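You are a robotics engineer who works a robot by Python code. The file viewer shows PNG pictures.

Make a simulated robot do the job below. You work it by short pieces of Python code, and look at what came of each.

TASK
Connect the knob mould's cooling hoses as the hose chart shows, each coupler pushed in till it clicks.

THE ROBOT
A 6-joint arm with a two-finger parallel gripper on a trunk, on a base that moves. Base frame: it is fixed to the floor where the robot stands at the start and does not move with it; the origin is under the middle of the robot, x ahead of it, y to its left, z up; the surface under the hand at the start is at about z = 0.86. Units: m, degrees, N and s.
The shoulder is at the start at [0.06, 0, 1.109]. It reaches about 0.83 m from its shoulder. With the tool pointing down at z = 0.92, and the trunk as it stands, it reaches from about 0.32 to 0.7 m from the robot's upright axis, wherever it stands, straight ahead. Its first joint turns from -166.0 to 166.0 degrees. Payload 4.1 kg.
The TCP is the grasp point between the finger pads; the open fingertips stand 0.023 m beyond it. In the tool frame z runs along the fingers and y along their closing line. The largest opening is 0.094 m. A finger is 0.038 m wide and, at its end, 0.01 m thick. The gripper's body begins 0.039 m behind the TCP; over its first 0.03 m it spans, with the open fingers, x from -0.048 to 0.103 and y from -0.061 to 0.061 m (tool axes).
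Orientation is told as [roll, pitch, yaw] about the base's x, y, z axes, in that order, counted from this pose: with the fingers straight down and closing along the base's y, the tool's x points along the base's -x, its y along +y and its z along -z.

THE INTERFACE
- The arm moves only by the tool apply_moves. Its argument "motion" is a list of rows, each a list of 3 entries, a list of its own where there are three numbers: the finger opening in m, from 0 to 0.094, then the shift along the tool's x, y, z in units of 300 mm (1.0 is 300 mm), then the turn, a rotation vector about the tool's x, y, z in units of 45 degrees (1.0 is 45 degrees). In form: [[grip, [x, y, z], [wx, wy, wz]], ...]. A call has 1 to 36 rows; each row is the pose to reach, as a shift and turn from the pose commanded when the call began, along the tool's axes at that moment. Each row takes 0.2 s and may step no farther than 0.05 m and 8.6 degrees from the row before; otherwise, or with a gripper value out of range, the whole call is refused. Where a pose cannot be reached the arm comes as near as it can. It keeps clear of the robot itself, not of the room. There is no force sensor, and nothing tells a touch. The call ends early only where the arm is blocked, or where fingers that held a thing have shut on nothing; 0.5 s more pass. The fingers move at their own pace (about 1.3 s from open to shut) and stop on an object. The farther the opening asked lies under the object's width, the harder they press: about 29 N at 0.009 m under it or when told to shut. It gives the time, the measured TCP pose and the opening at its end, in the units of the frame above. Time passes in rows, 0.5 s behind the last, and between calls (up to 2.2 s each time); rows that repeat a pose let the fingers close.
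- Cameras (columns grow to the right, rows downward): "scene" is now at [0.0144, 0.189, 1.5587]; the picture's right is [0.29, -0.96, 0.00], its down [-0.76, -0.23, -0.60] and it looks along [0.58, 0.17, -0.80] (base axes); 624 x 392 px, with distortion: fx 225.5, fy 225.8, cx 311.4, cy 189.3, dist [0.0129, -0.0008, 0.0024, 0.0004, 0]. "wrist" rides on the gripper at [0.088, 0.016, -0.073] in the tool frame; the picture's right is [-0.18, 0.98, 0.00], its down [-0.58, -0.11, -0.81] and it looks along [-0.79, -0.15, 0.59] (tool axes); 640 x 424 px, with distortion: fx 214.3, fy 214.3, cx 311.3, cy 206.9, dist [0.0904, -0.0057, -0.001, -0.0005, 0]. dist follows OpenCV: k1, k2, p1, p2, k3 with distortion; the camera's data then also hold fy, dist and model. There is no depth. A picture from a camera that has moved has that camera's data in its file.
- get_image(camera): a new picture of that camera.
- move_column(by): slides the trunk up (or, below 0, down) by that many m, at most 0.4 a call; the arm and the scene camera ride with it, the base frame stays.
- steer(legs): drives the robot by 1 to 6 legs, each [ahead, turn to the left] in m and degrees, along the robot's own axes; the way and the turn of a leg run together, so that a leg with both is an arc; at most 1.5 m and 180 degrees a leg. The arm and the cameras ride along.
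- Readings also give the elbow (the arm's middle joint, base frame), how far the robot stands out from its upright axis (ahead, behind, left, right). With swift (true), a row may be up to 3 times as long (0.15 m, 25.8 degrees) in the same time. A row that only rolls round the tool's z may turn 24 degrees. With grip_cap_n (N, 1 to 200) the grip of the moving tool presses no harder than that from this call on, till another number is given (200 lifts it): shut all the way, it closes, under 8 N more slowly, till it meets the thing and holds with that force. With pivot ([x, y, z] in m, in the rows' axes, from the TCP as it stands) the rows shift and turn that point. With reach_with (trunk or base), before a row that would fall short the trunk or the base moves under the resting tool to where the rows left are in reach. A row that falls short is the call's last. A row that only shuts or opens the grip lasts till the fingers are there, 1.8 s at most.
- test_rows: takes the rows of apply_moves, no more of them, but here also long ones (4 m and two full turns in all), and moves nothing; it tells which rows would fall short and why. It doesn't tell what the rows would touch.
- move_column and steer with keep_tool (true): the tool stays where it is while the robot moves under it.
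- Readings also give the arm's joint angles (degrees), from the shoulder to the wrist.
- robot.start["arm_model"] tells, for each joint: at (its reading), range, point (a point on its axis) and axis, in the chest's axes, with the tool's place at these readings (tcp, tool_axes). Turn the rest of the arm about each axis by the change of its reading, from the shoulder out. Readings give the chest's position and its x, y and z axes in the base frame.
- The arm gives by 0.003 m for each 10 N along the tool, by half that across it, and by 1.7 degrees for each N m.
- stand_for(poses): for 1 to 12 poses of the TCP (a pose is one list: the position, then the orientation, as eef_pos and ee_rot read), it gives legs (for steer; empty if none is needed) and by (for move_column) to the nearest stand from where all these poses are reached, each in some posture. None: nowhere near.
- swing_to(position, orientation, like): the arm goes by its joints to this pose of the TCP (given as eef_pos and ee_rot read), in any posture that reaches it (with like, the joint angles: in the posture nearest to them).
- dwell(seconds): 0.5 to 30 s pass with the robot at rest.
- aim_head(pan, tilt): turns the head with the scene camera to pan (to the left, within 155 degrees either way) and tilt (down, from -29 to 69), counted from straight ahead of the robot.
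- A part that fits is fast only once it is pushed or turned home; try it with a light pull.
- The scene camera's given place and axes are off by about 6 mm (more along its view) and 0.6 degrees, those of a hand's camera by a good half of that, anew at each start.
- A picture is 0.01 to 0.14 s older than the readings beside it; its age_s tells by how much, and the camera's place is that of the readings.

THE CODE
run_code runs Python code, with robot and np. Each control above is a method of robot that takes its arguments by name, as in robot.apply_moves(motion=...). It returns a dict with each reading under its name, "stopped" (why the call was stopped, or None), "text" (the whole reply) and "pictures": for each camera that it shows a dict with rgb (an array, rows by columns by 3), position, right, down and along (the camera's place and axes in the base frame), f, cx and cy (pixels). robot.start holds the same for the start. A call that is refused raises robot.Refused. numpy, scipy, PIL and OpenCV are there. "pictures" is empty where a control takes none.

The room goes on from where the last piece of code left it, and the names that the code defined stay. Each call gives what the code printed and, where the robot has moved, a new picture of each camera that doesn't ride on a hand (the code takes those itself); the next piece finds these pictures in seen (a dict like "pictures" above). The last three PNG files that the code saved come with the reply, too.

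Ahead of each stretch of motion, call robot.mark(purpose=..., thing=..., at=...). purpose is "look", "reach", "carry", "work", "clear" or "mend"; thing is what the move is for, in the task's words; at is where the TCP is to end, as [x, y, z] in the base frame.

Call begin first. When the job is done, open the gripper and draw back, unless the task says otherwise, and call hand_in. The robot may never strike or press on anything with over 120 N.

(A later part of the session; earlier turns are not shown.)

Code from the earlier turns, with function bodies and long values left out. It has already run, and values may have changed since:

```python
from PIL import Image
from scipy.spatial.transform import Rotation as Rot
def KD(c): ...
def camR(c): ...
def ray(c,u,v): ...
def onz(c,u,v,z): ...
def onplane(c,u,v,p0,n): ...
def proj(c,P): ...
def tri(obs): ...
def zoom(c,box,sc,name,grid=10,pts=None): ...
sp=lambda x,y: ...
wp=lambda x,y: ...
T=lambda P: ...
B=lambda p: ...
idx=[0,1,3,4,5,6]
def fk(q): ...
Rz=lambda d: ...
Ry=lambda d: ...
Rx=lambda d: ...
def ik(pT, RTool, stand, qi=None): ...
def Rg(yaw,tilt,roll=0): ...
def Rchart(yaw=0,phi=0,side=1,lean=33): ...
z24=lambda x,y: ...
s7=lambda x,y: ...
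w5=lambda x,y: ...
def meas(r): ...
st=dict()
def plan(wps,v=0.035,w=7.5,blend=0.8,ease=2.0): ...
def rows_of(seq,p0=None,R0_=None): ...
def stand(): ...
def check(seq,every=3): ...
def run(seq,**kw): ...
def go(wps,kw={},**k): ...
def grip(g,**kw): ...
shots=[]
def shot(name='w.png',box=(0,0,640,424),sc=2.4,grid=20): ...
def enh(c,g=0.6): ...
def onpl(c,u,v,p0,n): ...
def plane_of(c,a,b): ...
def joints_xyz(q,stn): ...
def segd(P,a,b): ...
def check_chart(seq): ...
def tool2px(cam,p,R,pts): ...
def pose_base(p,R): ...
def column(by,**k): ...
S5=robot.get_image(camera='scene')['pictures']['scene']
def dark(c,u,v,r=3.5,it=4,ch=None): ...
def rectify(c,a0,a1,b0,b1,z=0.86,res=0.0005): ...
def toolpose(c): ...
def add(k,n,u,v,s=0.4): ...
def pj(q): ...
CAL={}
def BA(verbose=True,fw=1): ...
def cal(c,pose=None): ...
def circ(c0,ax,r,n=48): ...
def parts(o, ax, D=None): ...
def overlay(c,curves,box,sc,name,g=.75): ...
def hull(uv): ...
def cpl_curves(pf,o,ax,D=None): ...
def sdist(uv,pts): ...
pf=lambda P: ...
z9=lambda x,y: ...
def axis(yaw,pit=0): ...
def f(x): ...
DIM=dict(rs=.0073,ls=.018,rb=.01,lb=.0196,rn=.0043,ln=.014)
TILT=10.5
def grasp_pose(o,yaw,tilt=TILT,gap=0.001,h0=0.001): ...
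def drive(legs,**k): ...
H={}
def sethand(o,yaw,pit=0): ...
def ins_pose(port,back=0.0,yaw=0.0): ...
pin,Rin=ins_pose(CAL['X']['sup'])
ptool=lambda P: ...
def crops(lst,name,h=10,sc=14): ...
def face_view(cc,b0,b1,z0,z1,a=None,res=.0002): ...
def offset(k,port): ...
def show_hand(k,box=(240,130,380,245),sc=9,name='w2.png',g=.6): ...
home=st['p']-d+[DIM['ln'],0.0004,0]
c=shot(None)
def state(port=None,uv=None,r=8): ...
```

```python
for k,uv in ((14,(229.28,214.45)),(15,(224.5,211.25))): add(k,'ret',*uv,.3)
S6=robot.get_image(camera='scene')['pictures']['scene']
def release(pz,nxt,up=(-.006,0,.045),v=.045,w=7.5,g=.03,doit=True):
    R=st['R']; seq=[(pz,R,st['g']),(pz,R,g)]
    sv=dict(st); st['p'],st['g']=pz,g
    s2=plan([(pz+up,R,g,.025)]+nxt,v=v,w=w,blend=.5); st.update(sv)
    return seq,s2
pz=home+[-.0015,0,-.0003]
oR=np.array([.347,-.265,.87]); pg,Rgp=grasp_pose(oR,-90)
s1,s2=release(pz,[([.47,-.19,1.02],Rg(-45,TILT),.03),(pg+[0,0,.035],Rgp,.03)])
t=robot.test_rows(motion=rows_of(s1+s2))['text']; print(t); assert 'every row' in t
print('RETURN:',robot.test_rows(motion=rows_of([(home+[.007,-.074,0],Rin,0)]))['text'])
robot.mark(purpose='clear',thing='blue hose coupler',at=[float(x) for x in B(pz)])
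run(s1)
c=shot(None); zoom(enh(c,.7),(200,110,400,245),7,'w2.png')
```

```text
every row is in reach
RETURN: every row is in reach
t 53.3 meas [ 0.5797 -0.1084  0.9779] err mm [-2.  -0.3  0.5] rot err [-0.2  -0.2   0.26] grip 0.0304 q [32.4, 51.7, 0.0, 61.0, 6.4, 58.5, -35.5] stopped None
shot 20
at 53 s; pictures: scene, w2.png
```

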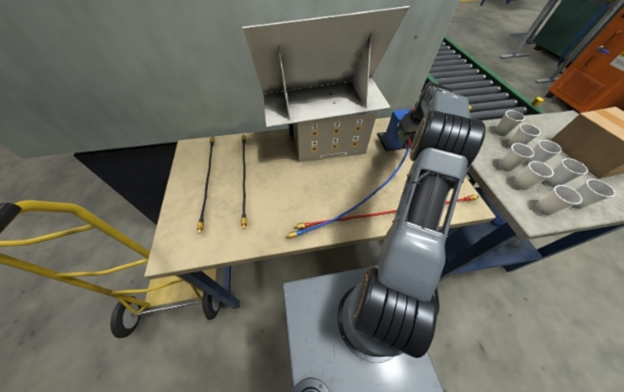

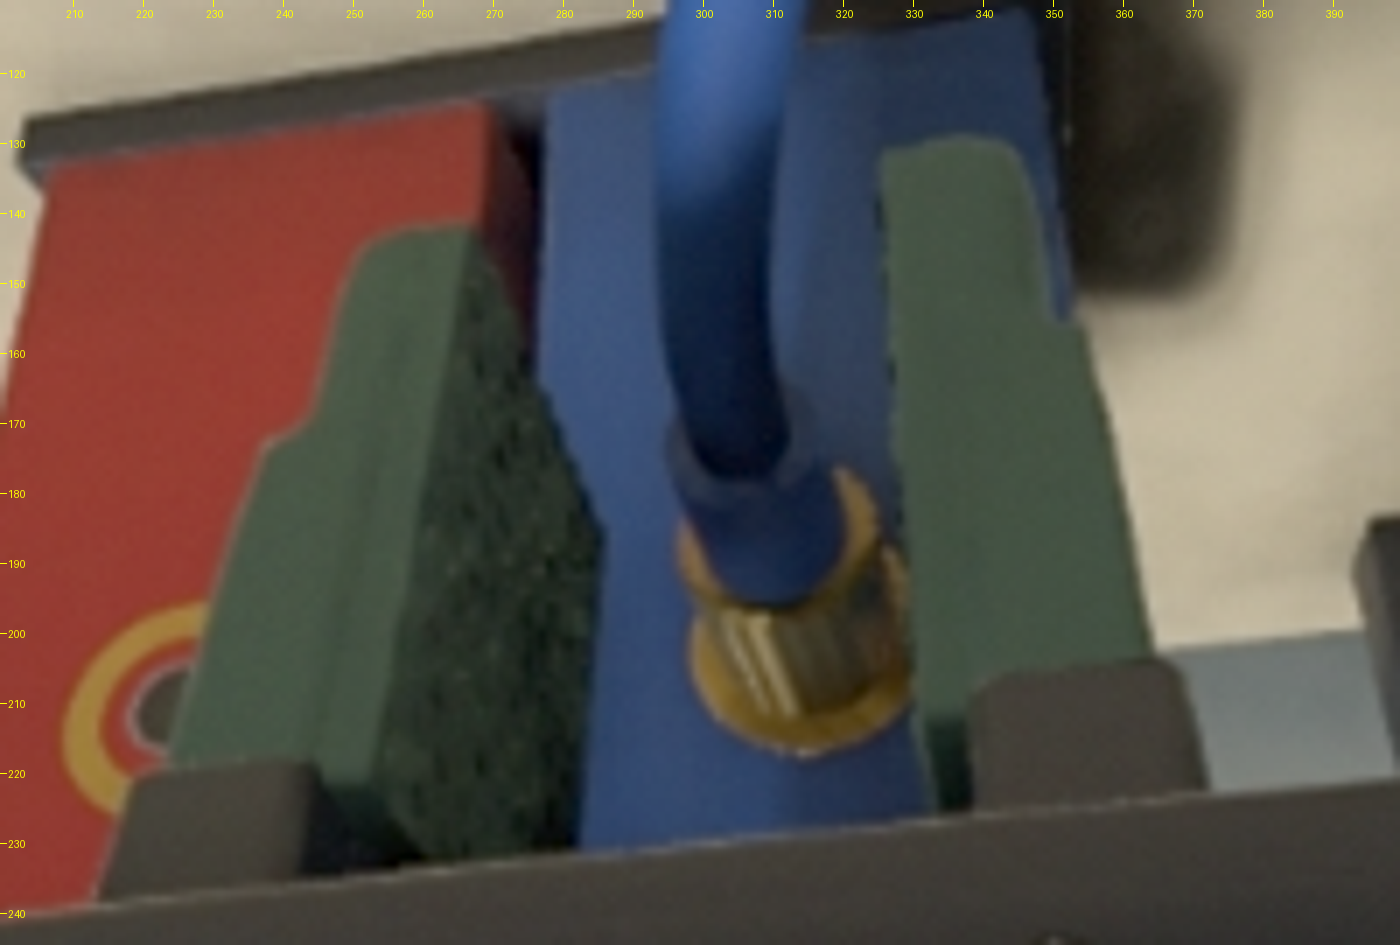

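```python
robot.mark(purpose='reach',thing='red hose coupler',at=[float(x) for x in B(pg)])
run(s2); c=shot(None)
from scipy.ndimage import map_coordinates, gaussian_filter
from scipy.optimize import minimize
def bestpose(c):
    p,R=toolpose(c); return (p+c['tcp'])/2, Rot.from_matrix([R,c['R']]).mean().as_matrix()
def outline(pf,o,ax):
    Ps=parts(o,ax); C=[(pf(circ(a,ax,r,24)),pf(circ(b,ax,r,24))) for a,b,r in Ps]; Hs=[np.r_[a,b] for a,b in C]
    hose=np.r_[pf(circ(Ps[0][0],ax,.0052,12)),pf(circ(Ps[0][0]-ax*.02,ax,.006,12))]
    pts=[];nr=[]
    for i,h in enumerate(Hs):
        h=hull(h).astype(float); seg=np.diff(h,axis=0); L=np.r_[0,np.cumsum(np.linalg.norm(seg,axis=1))]; s=np.linspace(0,L[-1],[70,90,40][i],endpoint=False)
        q=np.c_[np.interp(s,L,h[:,0]),np.interp(s,L,h[:,1])]; t=seg[np.clip(np.searchsorted(L,s,side='right')-1,0,len(seg)-1)]; t/=np.linalg.norm(t,axis=1)[:,None]+1e-9
        ok=sdist(hose,q)>0
        for j in range(i): ok&=sdist(Hs[j],q)>0
        pts.append(q[ok]); nr.append(np.c_[t[:,1],-t[:,0]][ok])
    return np.vstack(pts),np.vstack(nr)
def fit_cpl(c,o0,yaw0,rng=.012,yr=12,name='w2.png',pit=0):
    p,R=bestpose(c); pf=lambda P: ptool((P-p)@R)
    im=(c['rgb']/255.)**.7; im=np.dstack([gaussian_filter(im[...,k],.6) for k in range(3)])
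    s_=im.sum(2)+.15; F=np.dstack([im.mean(2),2.5*im[...,0]/s_,2.5*im[...,2]/s_])
    z=o0[2]
    def sc(x):
        q,n=outline(pf,np.array([x[0]/1e3,x[1]/1e3,z]),axis(x[2],pit)); a=q+1.1*n;b=q-1.1*n
        d=np.array([map_coordinates(F[...,k],a.T[::-1],order=1,mode='nearest')-map_coordinates(F[...,k],b.T[::-1],order=1,mode='nearest') for k in range(3)])
        return -np.mean(np.linalg.norm(d,axis=0)**.6)
    g=[(a,b,y) for a in o0[0]*1e3+np.arange(-rng,rng+1e-6,.0015)*1e3 for b in o0[1]*1e3+np.arange(-rng,rng+1e-6,.0015)*1e3 for y in yaw0+np.arange(-yr,yr+.1,6)]
    v=[sc(x) for x in g]; best=min((minimize(sc,g[i],method='Nelder-Mead',options=dict(initial_simplex=np.array(g[i])+np.r_[np.zeros((1,3)),np.diag([.8,.8,2.5])],xatol=.03,fatol=1e-5)) for i in np.argsort(v)[:5]),key=lambda r:r.fun)
    o=np.array([best.x[0]/1e3,best.x[1]/1e3,z]); u,v_=pf(o)[0].astype(int)
    overlay(c,cpl_curves(pf,o,axis(best.x[2],pit)),(u-70,v_-60,u+70,v_+50),8,name); print('coupler',o,best.x[2],best.fun,'pose-cmd',(p-st['p'])*1e3)
    return o,best.x[2]
BA()
o,yaw=fit_cpl(c,np.array([.347,-.265,CAL['zt']+.01]),-90)
```

```text
t 57.0 meas [ 0.3477 -0.2408  0.9219] err mm [0.7 0.3 0. ] rot err [ 0.2 -0.  -0.2] grip 0.0304 q [54.5, 42.1, 0.0, 89.1, -9.3, 40.6, 42.3] stopped None
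shot 21
  res W0 s8 [-0.368   1.5739]
cost 28.132484792047446 315 dp [-1.2982  4.286  -2.0244] [0.4467 0.297  0.7106] dr [-0.2335  0.1104  0.0408] [0.0888 0.1016 0.1225] zt 0.8600474136091764 0.0009683990087584129 df [-0.7634  0.7851 -0.0335]
p1 [0.6267 0.2346 0.9997] [0.5983 0.5764 0.8   ]
p2 [0.6265 0.1546 0.9997] [0.5474 0.5425 0.8034]
p3 [0.6263 0.0747 0.9997] [0.6161 0.5571 0.7949]
p4 [0.6267 0.2345 0.9248] [0.6068 0.5821 0.8634]
p5 [0.6265 0.1546 0.9248] [0.5575 0.5436 0.8638]
p6 [0.6264 0.0747 0.9248] [0.6254 0.5558 0.8509]
ret [ 0.6254 -0.1819  0.9598] [1.2667 0.8814 0.9409]
sML [0.629  0.2948 0.86  ] [1.2979 1.0426 0.9887]
sMR [0.6281 0.0157 0.8601] [0.9694 0.7295 0.9793]
sMa [ 0.627  -0.0708  0.8601] [1.0229 0.707  0.9817]
sMb [ 0.6266 -0.2191  0.8601] [1.3372 1.1929 0.9905]
scr [0.6887 0.1542 1.0699] [2.3754 1.2148 2.1052]
strap [0.677  0.1663 1.0669] [0.7442 0.8743 0.9254]
sup [ 0.6258 -0.1082  0.9598] [1.141  0.8013 0.9385]
coupler [ 0.3476 -0.269   0.87  ] -91.25524254122695 -0.41029702833001896 pose-cmd [ 0.5103 -0.3927 -0.2698]
at 57 s; pictures: scene, w2.png
```

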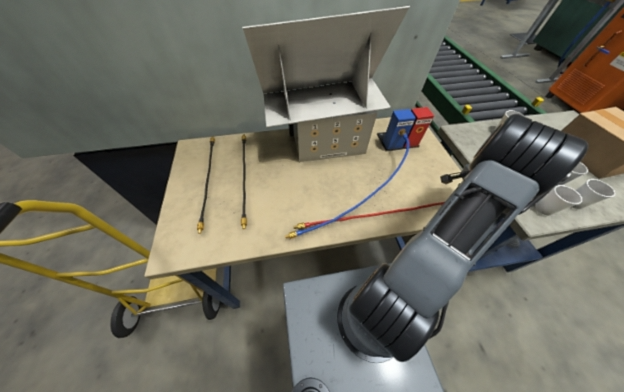

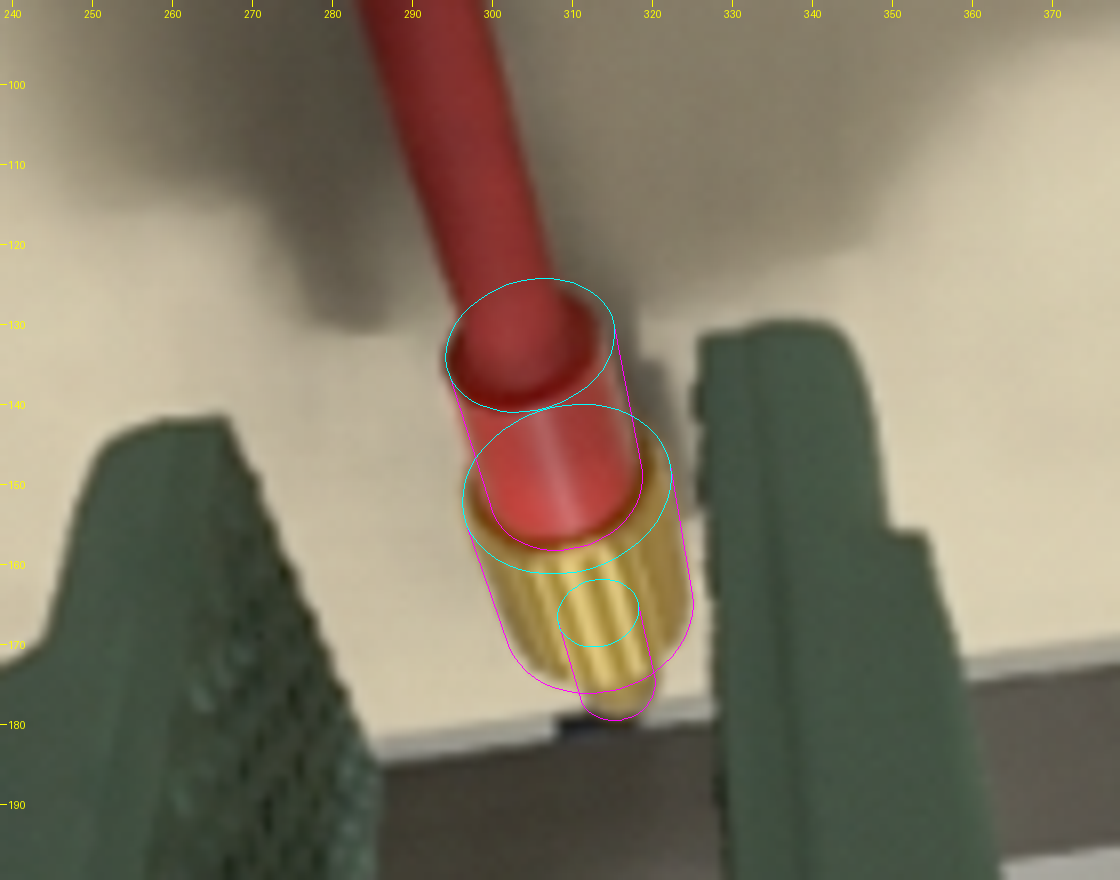

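```python
def pick(o,yaw,g=.028):
    off=(bestpose(shots[-1])[0]-st['p'])*.6
    pg,Rgp=grasp_pose(o,yaw,gap=.0013); p=pg-off
    mid=p+[0,0,min(.018,(st['p']-p)[2]*.55)]
    seq=plan([(mid,Rgp,g,.018),(p,Rgp,g,.01)],ease=1,blend=.25)+[(p,Rgp,0.0)]
    t=robot.test_rows(motion=rows_of(seq))['text']; assert 'every row' in t,t
    run(seq); c=shot(None); sethand(o,yaw)
    overlay(c,cpl_curves(ptool,H['o'],H['ax']),(275,150,335,225),10,'/tmp/a.png',g=.55); zoom(enh(c,.55),(275,150,335,225),10,'/tmp/b.png'); zoom(enh(shots[12],.55),(275,150,335,225),10,'/tmp/c.png')
    im=np.hstack([np.array(Image.open(f'/tmp/{k}.png')) for k in 'abc'])
    import os
    for k in 'abc': os.remove(f'/tmp/{k}.png')
    Image.fromarray(im).save('h.png')
o=o+[0,.0005,0]; yaw=-90.4
pick(o,yaw)
```

```text
t 58.8 meas [ 0.3479 -0.245   0.8881] err mm [ 0.4 -0.9  0.8] rot err [ 0.1  -0.1   0.22] grip 0.0135 q [54.7, 46.4, 0.0, 88.2, -9.9, 37.3, 43.0] stopped None
shot 22
in hand [-0.0201  0.      0.022 ] 10.399641172695217
at 59 s; pictures: scene, h.png
```

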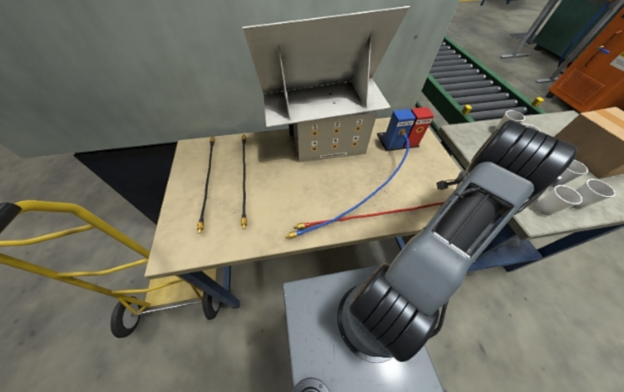

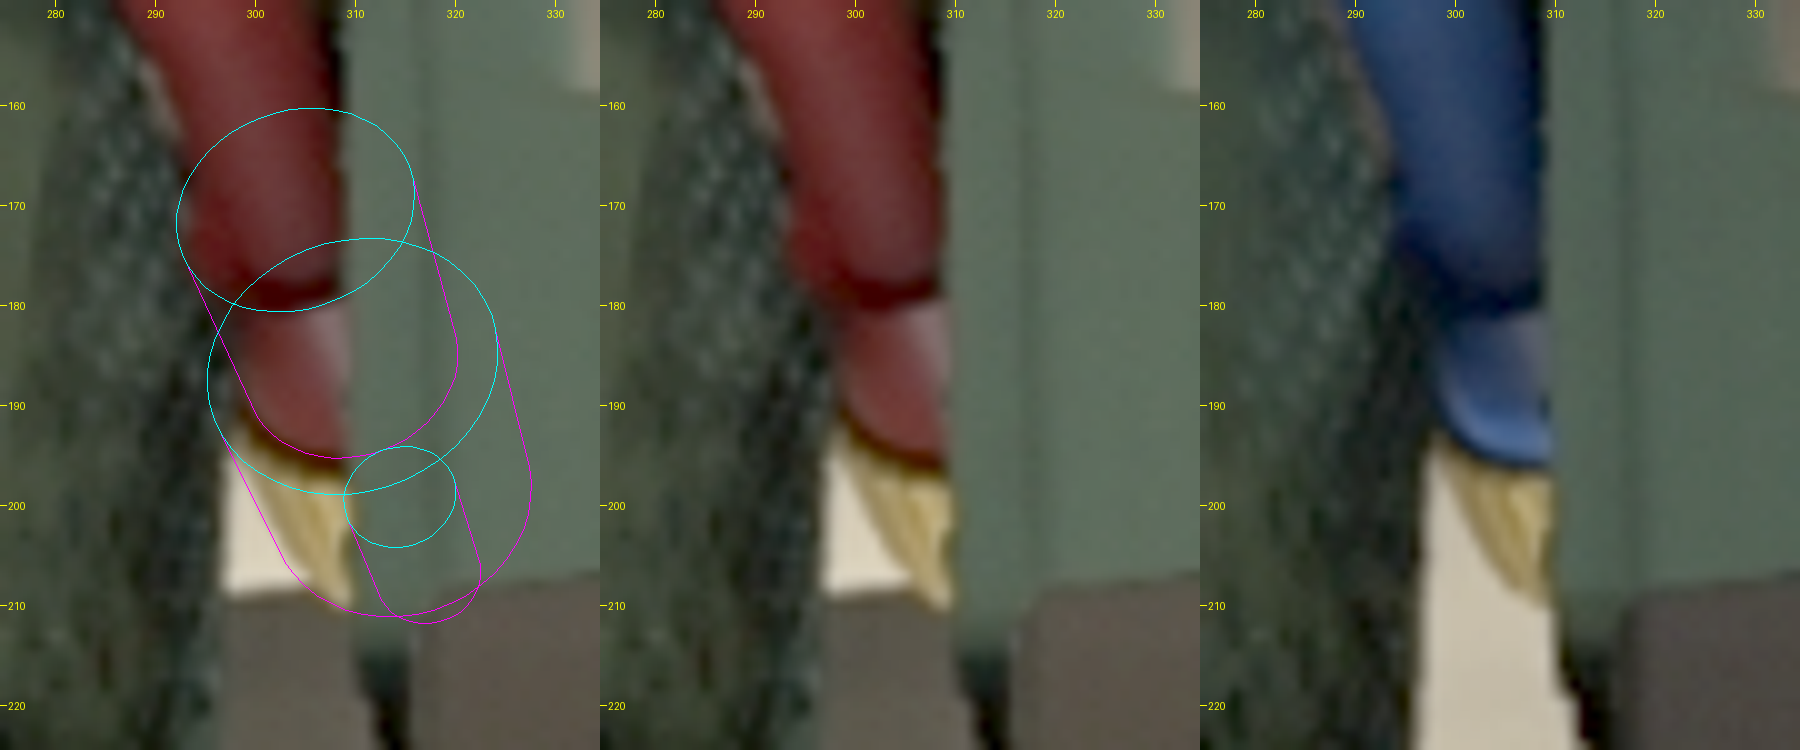

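```python
H['o']=np.array([-.0205,0,.0215])
pin,Rin=ins_pose(CAL['X']['ret']); print(pin,home)
seq=plan([(st['p']+[.015,-.008,.04],Rg(-86,TILT),0.0),([.45,-.235,.968],Rg(-42,TILT)),(pin-[.065,0.003,0],Rg(-4,TILT)),(pin-[.02,0,0],Rin,0.0,.022)],v=.04)
t=robot.test_rows(motion=rows_of(seq+[(pin+[.007,0,0],Rin,0)]))['text']; print(len(seq),t); assert 'every row' in t
robot.mark(purpose='carry',thing='red hose coupler to RETURN',at=[float(x) for x in B(pin)])
run(seq); c=shot(); print('cam-derived',toolpose(c)[0]); show_hand(-1,box=(250,110,440,245),sc=7)
```

```text
[ 0.5818 -0.1819  0.9772] [ 0.5832 -0.1081  0.9777]
17 every row is in reach
t 62.7 meas [ 0.5607 -0.1833  0.9781] err mm [-1.1 -1.4  0.9] rot err [-0.  -0.2 -0.3] grip 0.0134 q [39.3, 58.8, 0.0, 47.9, 7.3, 65.1, -41.6] stopped None
shot 23
cam-derived [ 0.5597 -0.1838  0.977 ]
at 63 s; pictures: scene, w.png, w2.png
```

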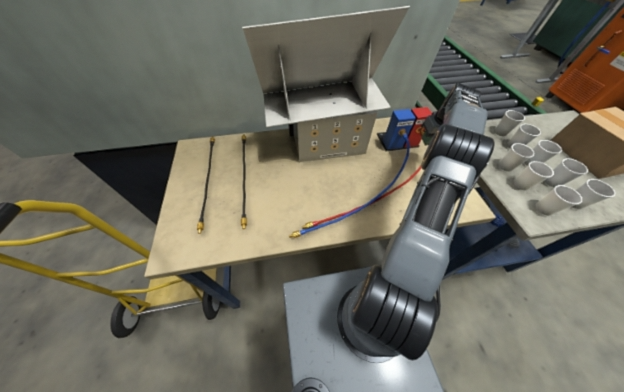

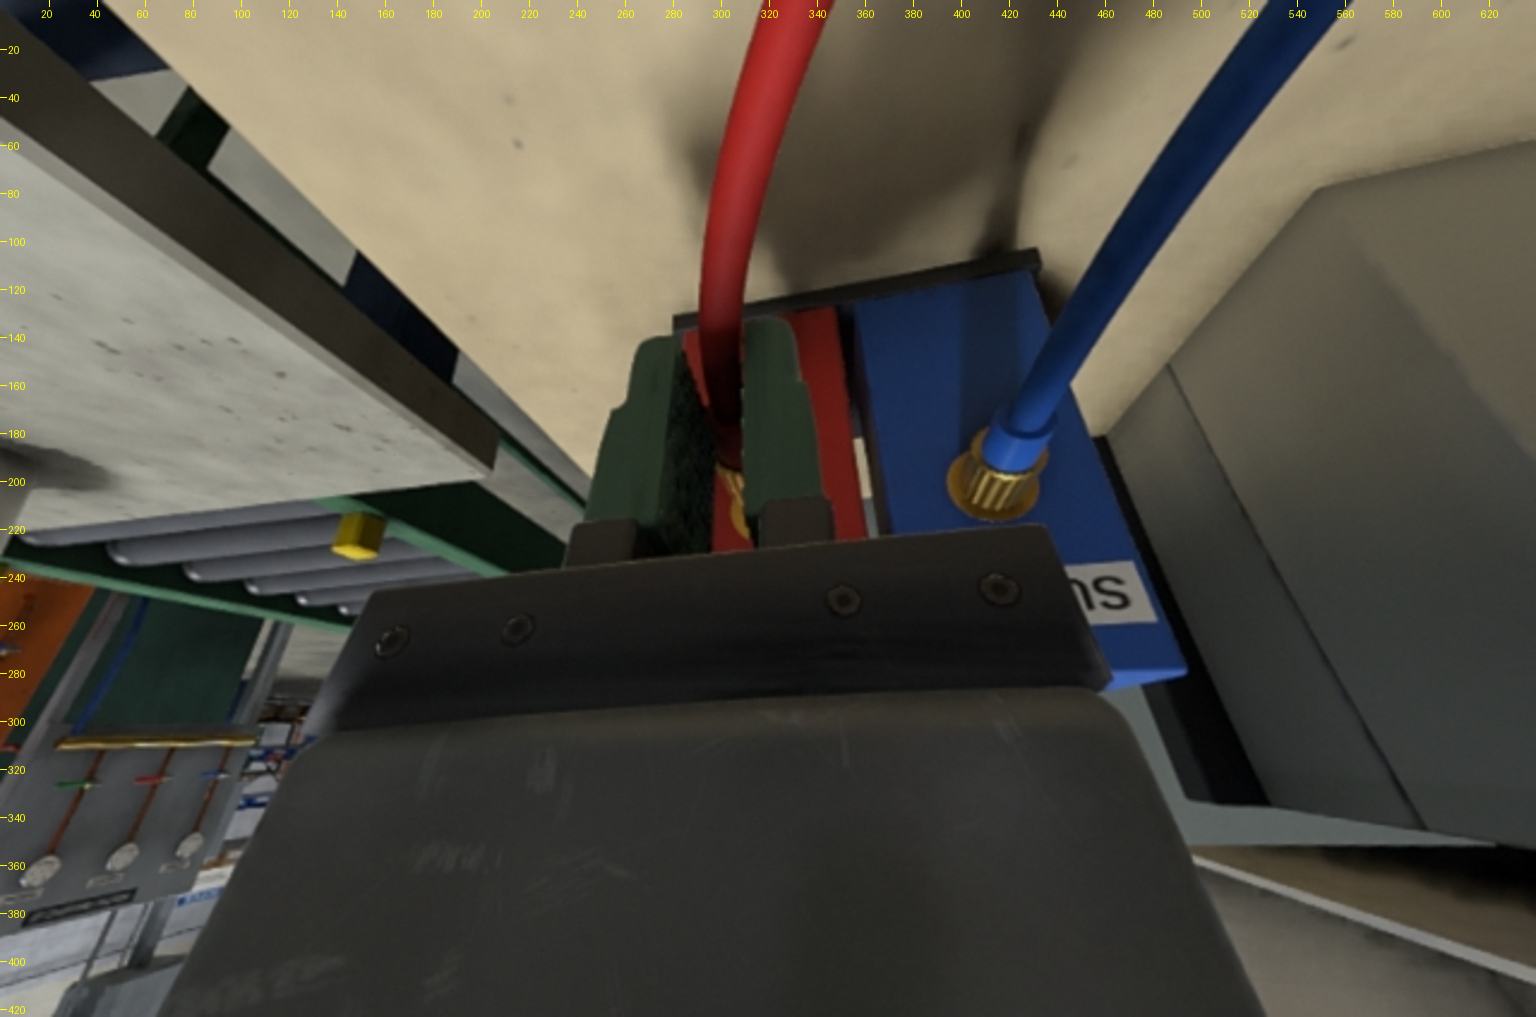

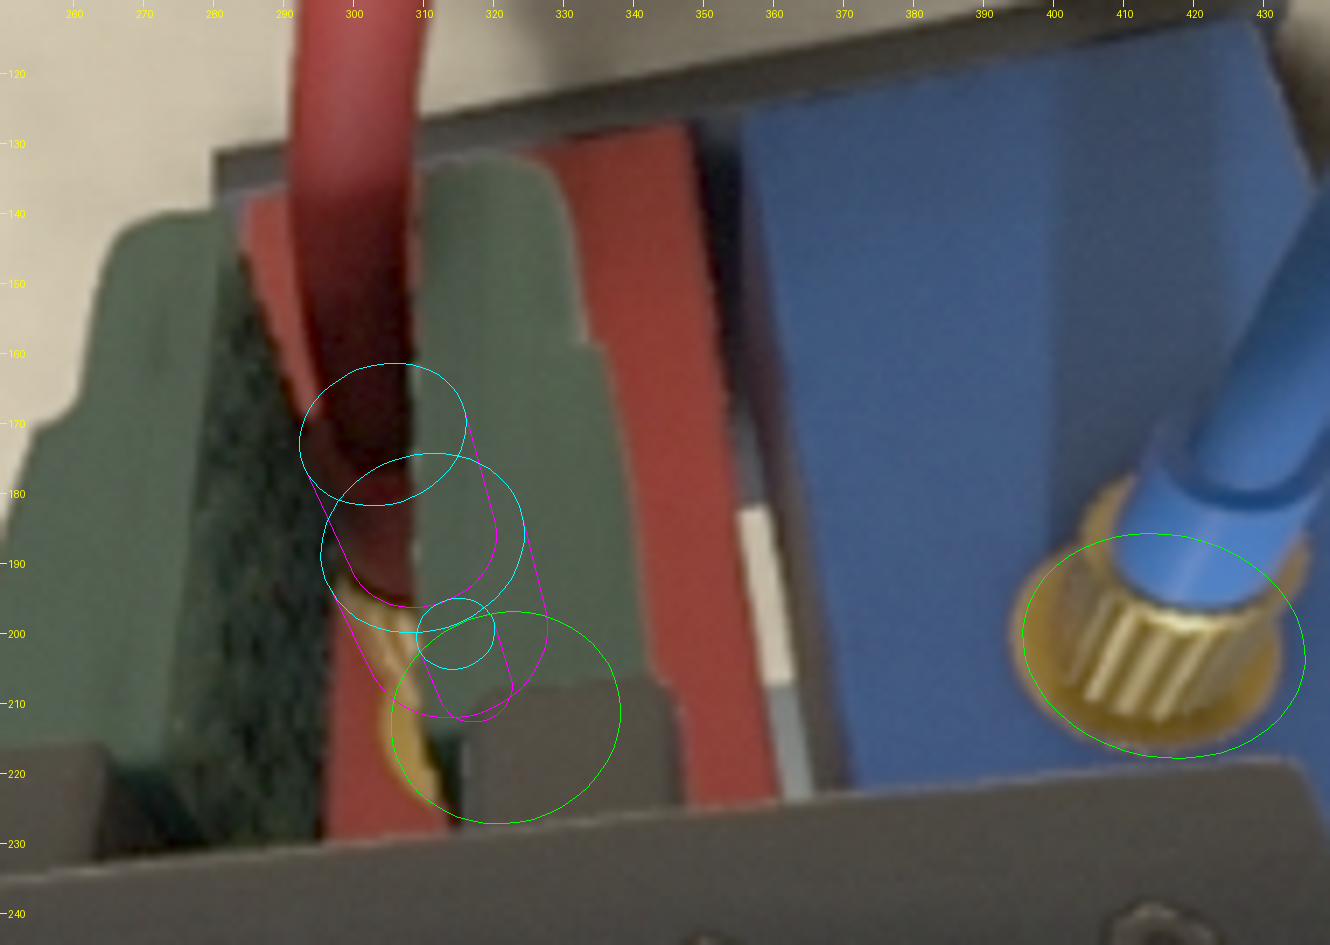

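```python
add(23,'sup',413,201.3,.5); add(23,'sMb',279.8,131,.5); add(23,'sMa',432.3,102.5,.6); add(23,'sMR',548.5,78,1)
import io,contextlib
def BAq():
    with contextlib.redirect_stdout(io.StringIO()) as f: BA()
    print('\n'.join(l for l in f.getvalue().splitlines() if l.startswith(('  ','cost'))))
BAq(); d=offset(23,'ret'); print((CAL['pose'][23][0]-st['p'])*1e3,(CAL['pose'][13][0]-shots[13]['cmd'][0])*1e3)
print(np.mean([(bestpose(shots[k])[0]-shots[k]['cmd'][0])*1e3 for k in (11,12,13,14,20,21,22,23)],0))
```

```text
res W0 s8 [-0.3564  1.5681]
cost 30.04394334094129 329 dp [-1.2135  4.3282 -2.132 ] [0.4373 0.287  0.7019] dr [-0.2152  0.1017  0.0375] [0.0858 0.0998 0.1124] zt 0.8597062550363399 0.0008909241358054125 df [-0.7454  0.8054 -0.0836]
tip-port mm [-8.1625 -0.9395  0.1549] yaw,pitch [-0.3091  0.2309]
[-1.8794 -1.1433 -0.2464] [-1.2127 -0.2151 -1.0143]
[-1.1013 -0.8034  0.0956]
at 63 s; pictures: none, as the robot has not moved
```

```python
def insert(pin,Rin,thing,over=.006,pull=.0045):
    robot.mark(purpose='work',thing=thing,at=[float(x) for x in B(pin)])
    go([(pin-[.017,0,0],Rin,0.0,.012),(pin-[.006,0,0],Rin,0.0,.006)],ease=.6,blend=.15)
    c=shot(None); e=(bestpose(c)[0]-st['p'])*1e3; print('entry err',e)
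    if e[0]<-4.5: show_hand(-1); raise RuntimeError('did not enter')
    go([(pin+[over,0,0],Rin,0.0,.006)],ease=.6); c1=shot(None)
    go([(pin-[pull,0,0],Rin,0.0,.006)],ease=.6); c2=shot(None)
    print('pushed',(bestpose(c1)[0]-pin)*1e3,'pulled',(bestpose(c2)[0]-pin)*1e3)
    ims=[np.array(Image.fromarray(enh(c,.6)['rgb']).crop((190,150,450,240)).resize((1560,540),Image.BICUBIC)) for c in (c1,c2)]
    Image.fromarray(np.vstack(ims)).save('h.png')
pin=pin+[0,.0007,0]
insert(pin,Rin,'red hose coupler into RETURN')
```

```text
t 63.7 meas [ 0.5723 -0.1834  0.9789] err mm [-3.5 -2.2  1.7] rot err [-0.1   0.1  -0.32] grip 0.0134 q [38.5, 62.1, 0.0, 41.8, 6.9, 68.1, -40.3] stopped None
shot 24
entry err [-3.032  -1.948   1.2642]
t 64.6 meas [ 0.5826 -0.1824  0.9772] err mm [-5.2 -1.2 -0. ] rot err [ 0.2   0.3  -0.16] grip 0.0134 q [37.9, 66.0, 0.0, 34.6, 6.5, 71.7, -39.3] stopped None
shot 25
t 65.7 meas [ 0.5822 -0.182   0.9767] err mm [ 4.9 -0.7 -0.5] rot err [-0.2  -0.5  -0.14] grip 0.0134 q [38.2, 63.5, 0.0, 39.1, 6.9, 68.7, -39.9] stopped None
shot 26
pushed [ 0.6966 -1.4988  0.0844] pulled [ 0.3402 -0.8391  0.0167]
at 66 s; pictures: scene, h.png
```

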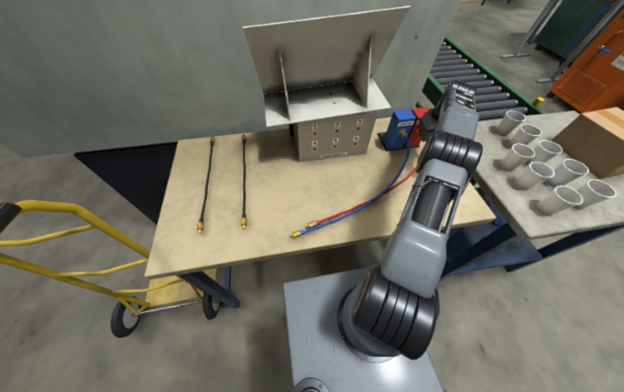

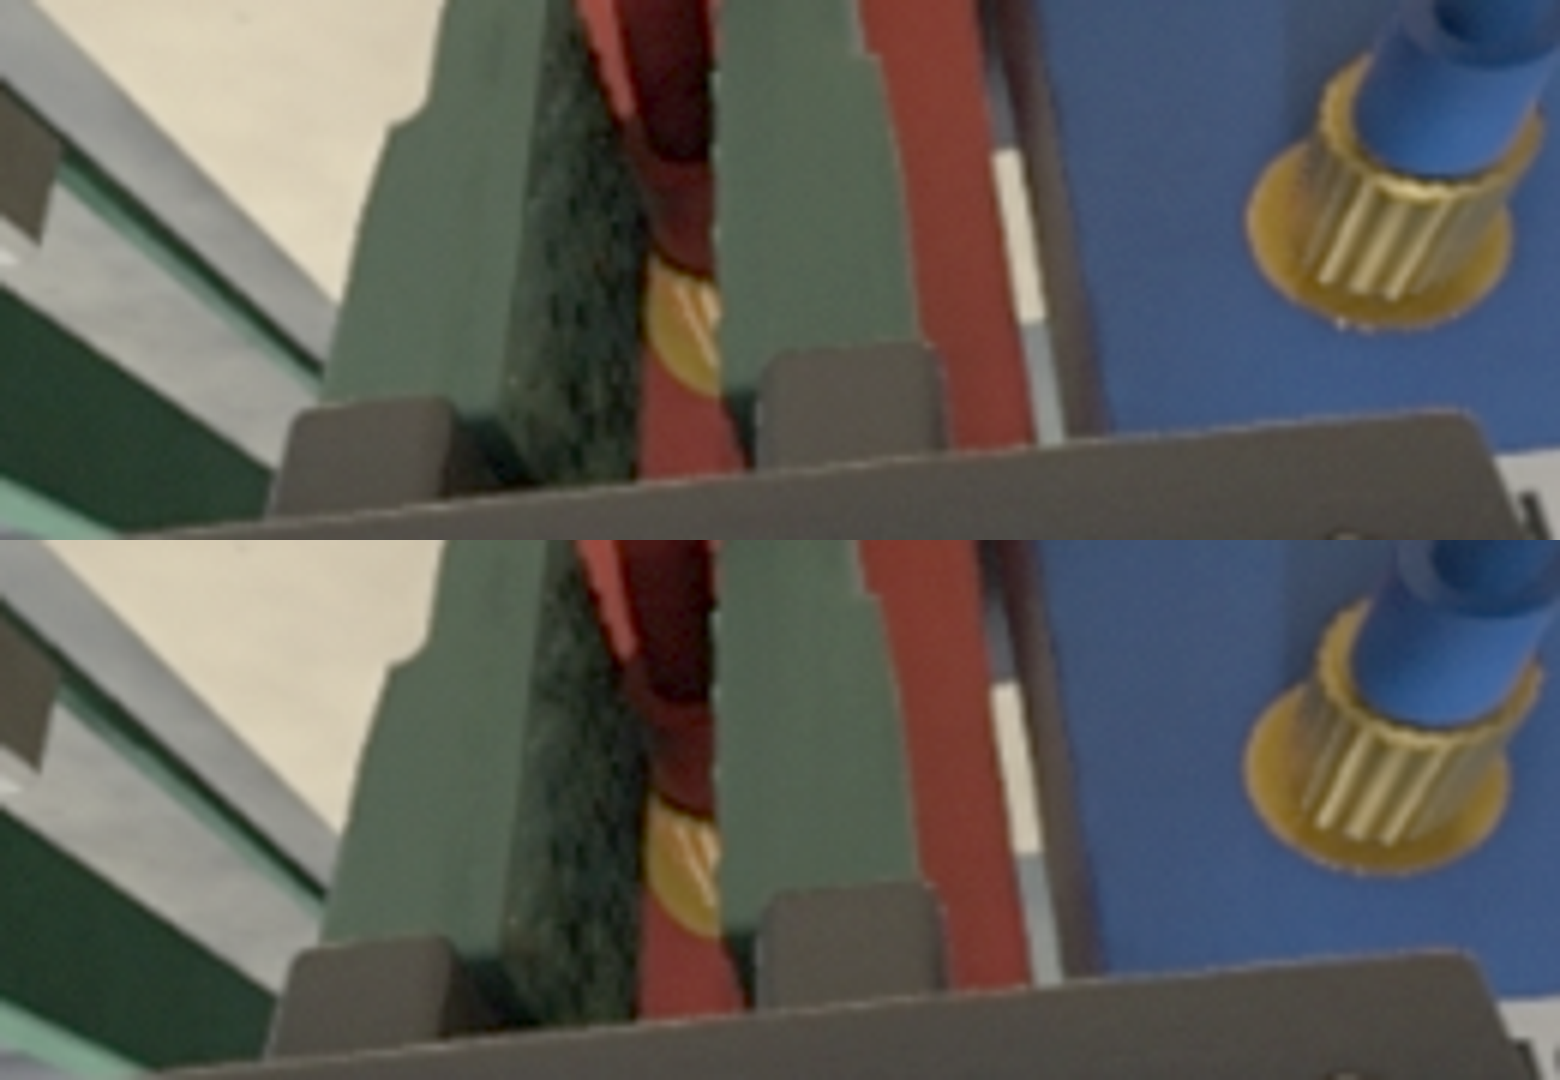

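```python
def scene(): return robot.get_image(camera='scene')['pictures']['scene']
S7=scene()
SO=[]
for n in ('p1','p2','p3','p4','p5','p6'):
    u,v=proj(S7,B(CAL['X'][n]))[0]; uv=dark(S7,u-1,v,r=2.5); SO.append((S7,CAL['X'][n],uv)); print(n,u,v,uv)
zoom(S7,(270,190,400,260),11,'s.png',grid=5)
zoom(S5,(340,210,390,245),14,'s2.png',grid=5,pts=proj(S5,B([[.3106,.118,.87]])))
```

```text
p1 316.1122825859216 133.04536981979226 (np.float64(314.48), np.float64(133.07))
p2 337.9763373866715 130.50984763240666 (np.float64(336.37), np.float64(130.57))
p3 359.43261227338314 128.0276469712519 (np.float64(357.77), np.float64(128.29))
p4 315.79755273444096 148.48285061845468 (np.float64(314.08), np.float64(148.53))
p5 336.13738095756685 145.9854887801225 (np.float64(334.47), np.float64(146.15))
p6 356.1226344638191 143.53710898164638 (np.float64(354.45), np.float64(143.61))
at 66 s; pictures: s.png, s2.png
```

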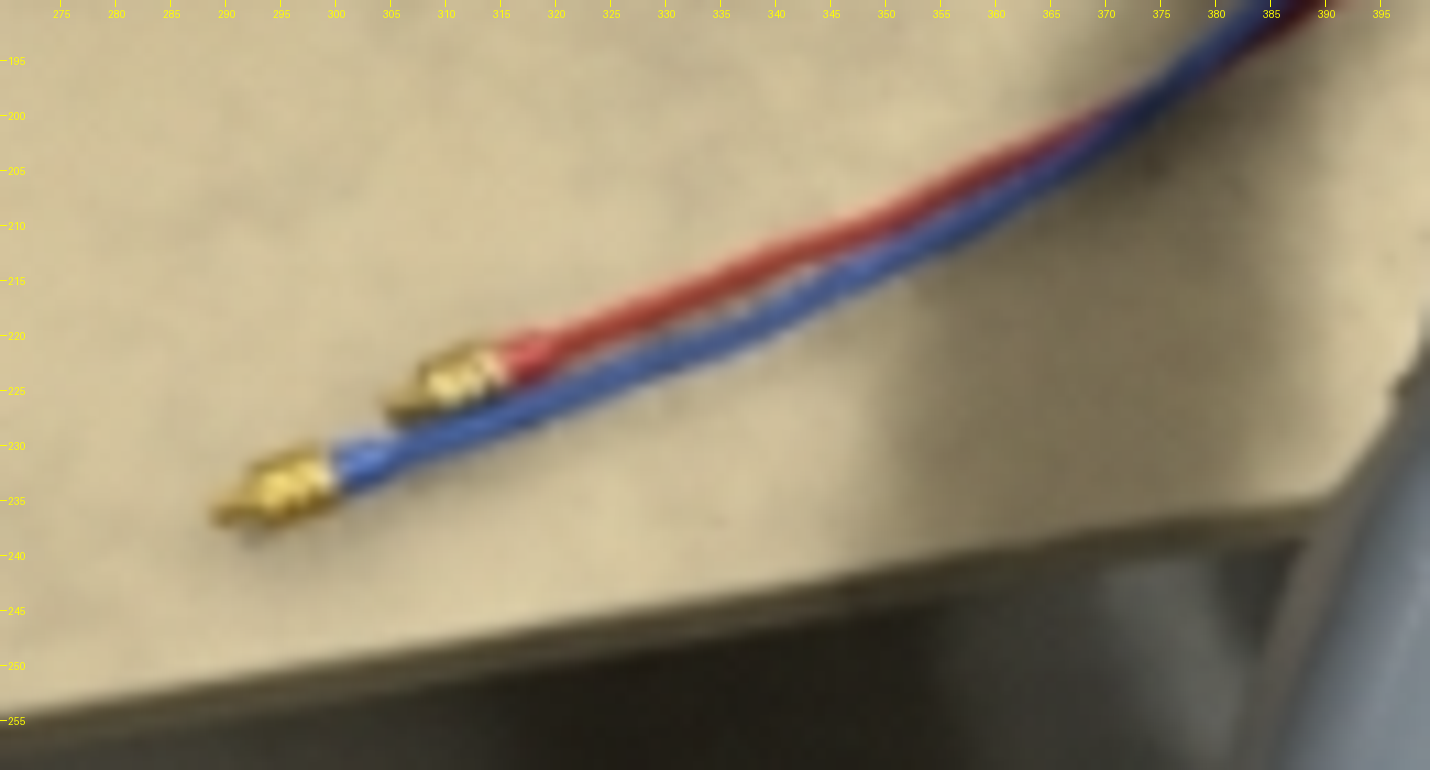

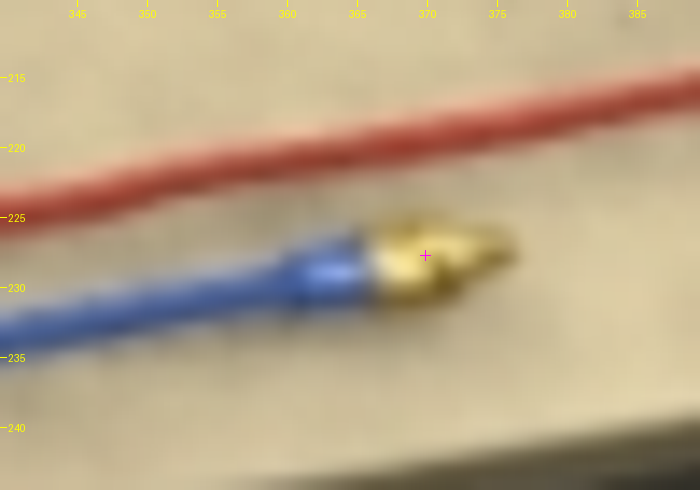

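```python
def sloc(S,u,v,z=.87): return T(onz(S,u+1.3,v-.3,z))
a=sloc(S7,299.5,232.7); b=sloc(S7,288.7,236); yaw0=np.degrees(np.arctan2(*(b-a)[1::-1])); print(a,b,yaw0,'red',sloc(S7,315.3,222.8),sloc(S7,304.5,226.6))
pg,Rgp=grasp_pose(a,yaw0)
s1,s2=release(pin+[.001,0,0],[([.46,.0,1.04],Rg(40,TILT),.03),(pg+[0.003,0.015,.04],Rgp,.03)])
print(len(s1+s2)); check(s1+s2,4)
robot.mark(purpose='clear',thing='red hose coupler',at=[float(x) for x in B(pin)]); run(s1)
robot.mark(purpose='reach',thing='blue hose coupler',at=[float(x) for x in B(pg)]); run(s2)
c=shot(); o,yaw=fit_cpl(c,np.r_[a[:2],CAL['zt']+.01],yaw0)
```

```text
[0.3178 0.34   0.87  ] [0.3125 0.3752 0.87  ] 98.46081472433006 red [0.3435 0.2839 0.87  ] [0.3361 0.321  0.87  ]
20
0 [ 0.5828 -0.1812  0.9772] [ 38.   64.7  36.8   6.8  70.3 -39.7] 0.0
4 [ 0.5714 -0.1722  1.0195] [ 38.1  57.8  42.6   7.   71.7 -41.7] 0.0
8 [ 0.4893 -0.0455  1.0355] [ 33.4  28.3  90.5  11.2  56.9 -69. ] 0.0
12 [0.4188 0.1007 1.0056] [ 21.1  12.6 119.7  14.3  46.5 -88.5] 0.0
16 [0.3558 0.2545 0.9531] [ -2.5   9.  136.8  18.8  34.2 -97.8] 0.0
19 [0.3243 0.3314 0.9268] [ -17.9   12.4  139.3   22.2   28.4 -100. ] 0.0
every row is in reach
t 66.6 meas [ 0.5826 -0.1823  0.9779] err mm [-0.2 -1.   0.7] rot err [-0.2  -0.   -0.14] grip 0.0307 q [37.8, 64.6, 0.0, 37.1, 6.6, 70.0, -39.4] stopped None
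t 70.8 meas [0.3257 0.33   0.9284] err mm [ 1.4 -1.4  1.6] rot err [-0.18 -0.13  0.02] grip 0.0307 q [-18.0, 12.5, 0.0, 139.0, 21.5, 28.4, -99.5] stopped None
shot 27
coupler [0.3193 0.3399 0.8697] 97.80091415827658 -0.3830711238301056 pose-cmd [ 1.1635 -1.3218  1.1506]
at 71 s; pictures: scene, w.png, w2.png
```

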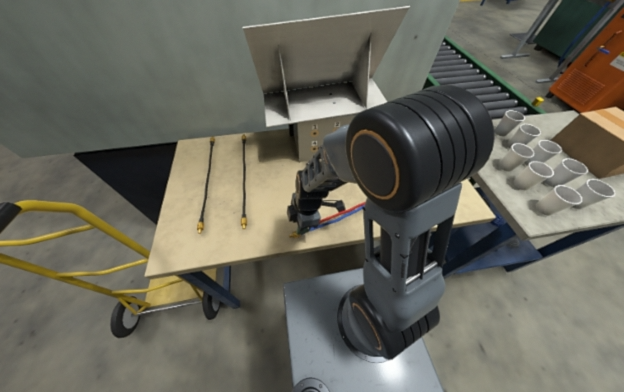

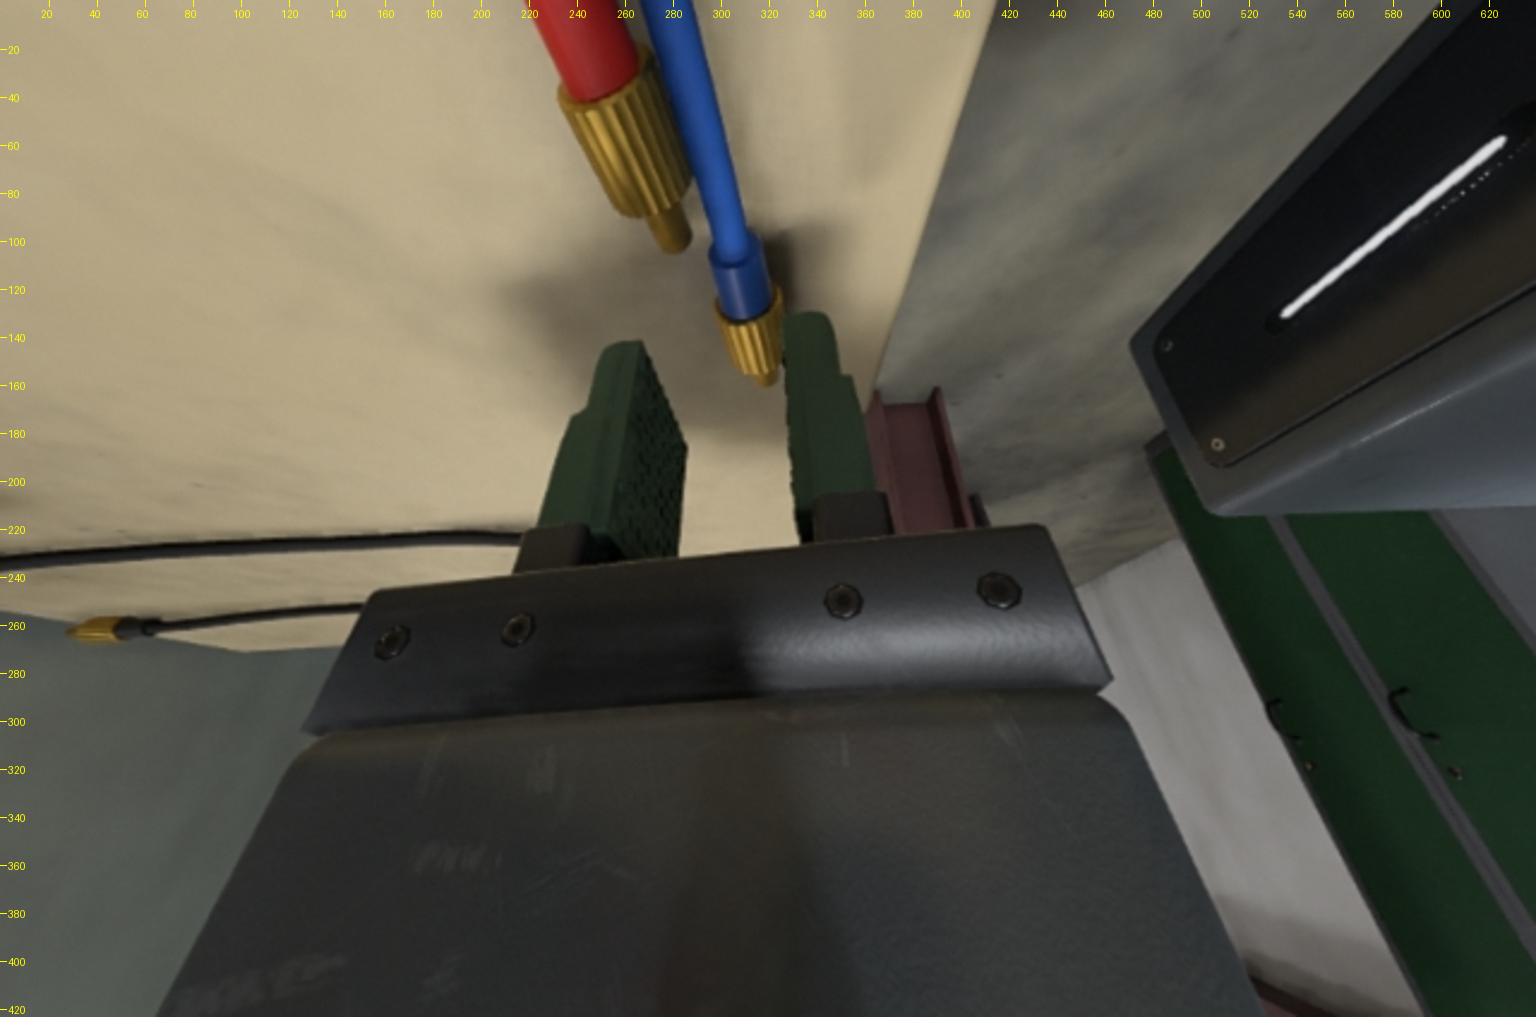

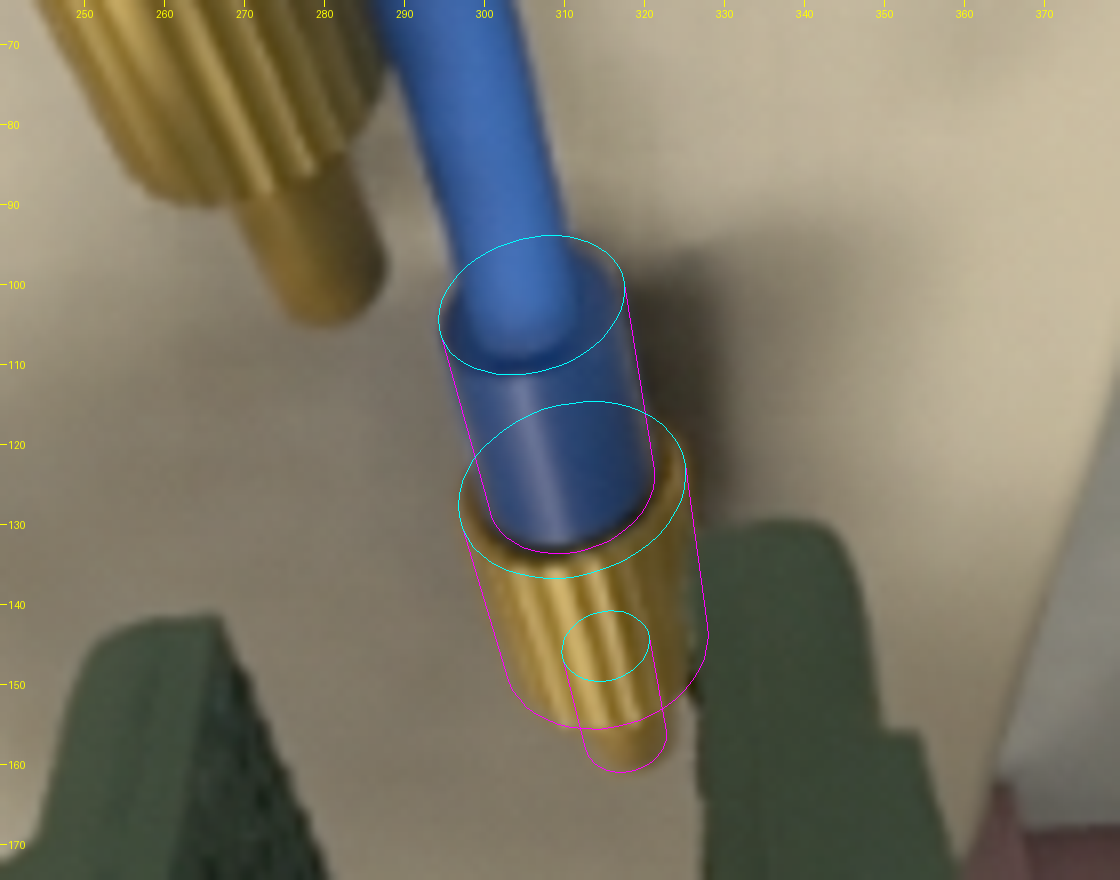

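```python
ob,yb=o.copy(),yaw
orr,yr=fit_cpl(c,np.array([.344,.285,CAL['zt']+.01]),101,rng=.006,yr=6)
ex=axis(yb); ey=axis(yb-90)   # ey: toward the red one
for n,s in (('o',0),('brass front',DIM['lb']),('tip',DIM['lb']+DIM['ln'])):
    q=orr+axis(yr)*s-ob; print(n,'along',q@ex,'side',q@ey)
```

```text
coupler [0.3441 0.2861 0.8697] 102.73760223680117 -0.3930835794763737 pose-cmd [ 1.1635 -1.3218  1.1506]
o along -0.05672239948807641 side 0.017321268474591405
brass front along -0.0371951077047897 side 0.015634592569035294
tip along -0.0232470421452992 side 0.014429824065066594
at 71 s; pictures: w2.png
```

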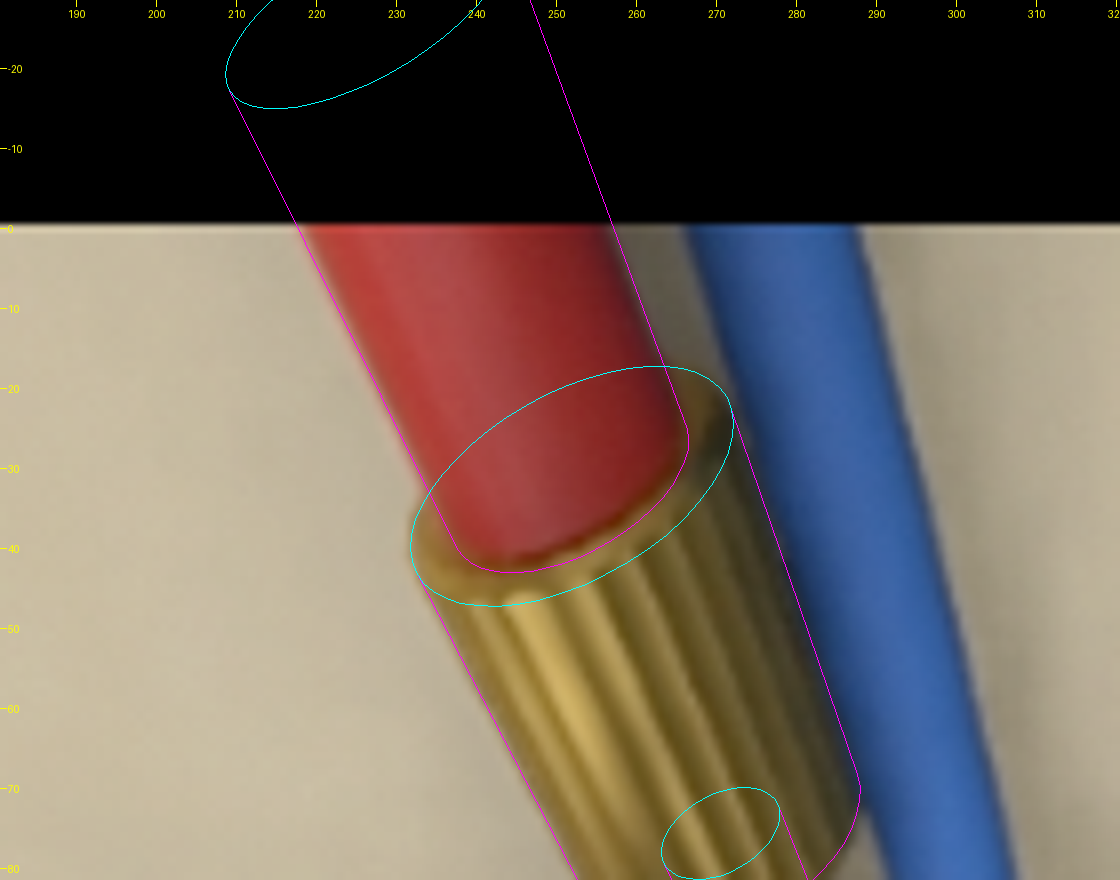

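```python
off=(bestpose(shots[-1])[0]-st['p'])*np.array([1,1,.5])
pg,Rgp=grasp_pose(ob,yb,gap=.0013); p=pg-off-ey*.0008+[0,0,.001]
seq=plan([(p+ex*.0225+[0,0,.022],Rgp,.026,.018),(p+ex*.0235+[0,0,.001],Rgp,.026,.01),(p,Rgp,.026,.007)],ease=1,blend=.2)
t=robot.test_rows(motion=rows_of(seq))['text']; assert 'every row' in t,t
run(seq); c=shot(None); zoom(enh(c,.6),(190,30,400,240),5,'w.png')
o,yaw=fit_cpl(c,ob,yb,rng=.003,yr=6)
```

```text
t 72.6 meas [0.3196 0.3168 0.8882] err mm [-1.  -0.4  1. ] rot err [ 0.23 -0.17  0.16] grip 0.0267 q [-15.5, 19.4, 0.0, 140.8, 30.5, 20.9, -111.1] stopped None
shot 28
coupler [0.3175 0.3409 0.8697] 97.932093109494 -0.4338300421676706 pose-cmd [-0.7197  0.2029  0.4799]
at 73 s; pictures: scene, w.png, w2.png
```

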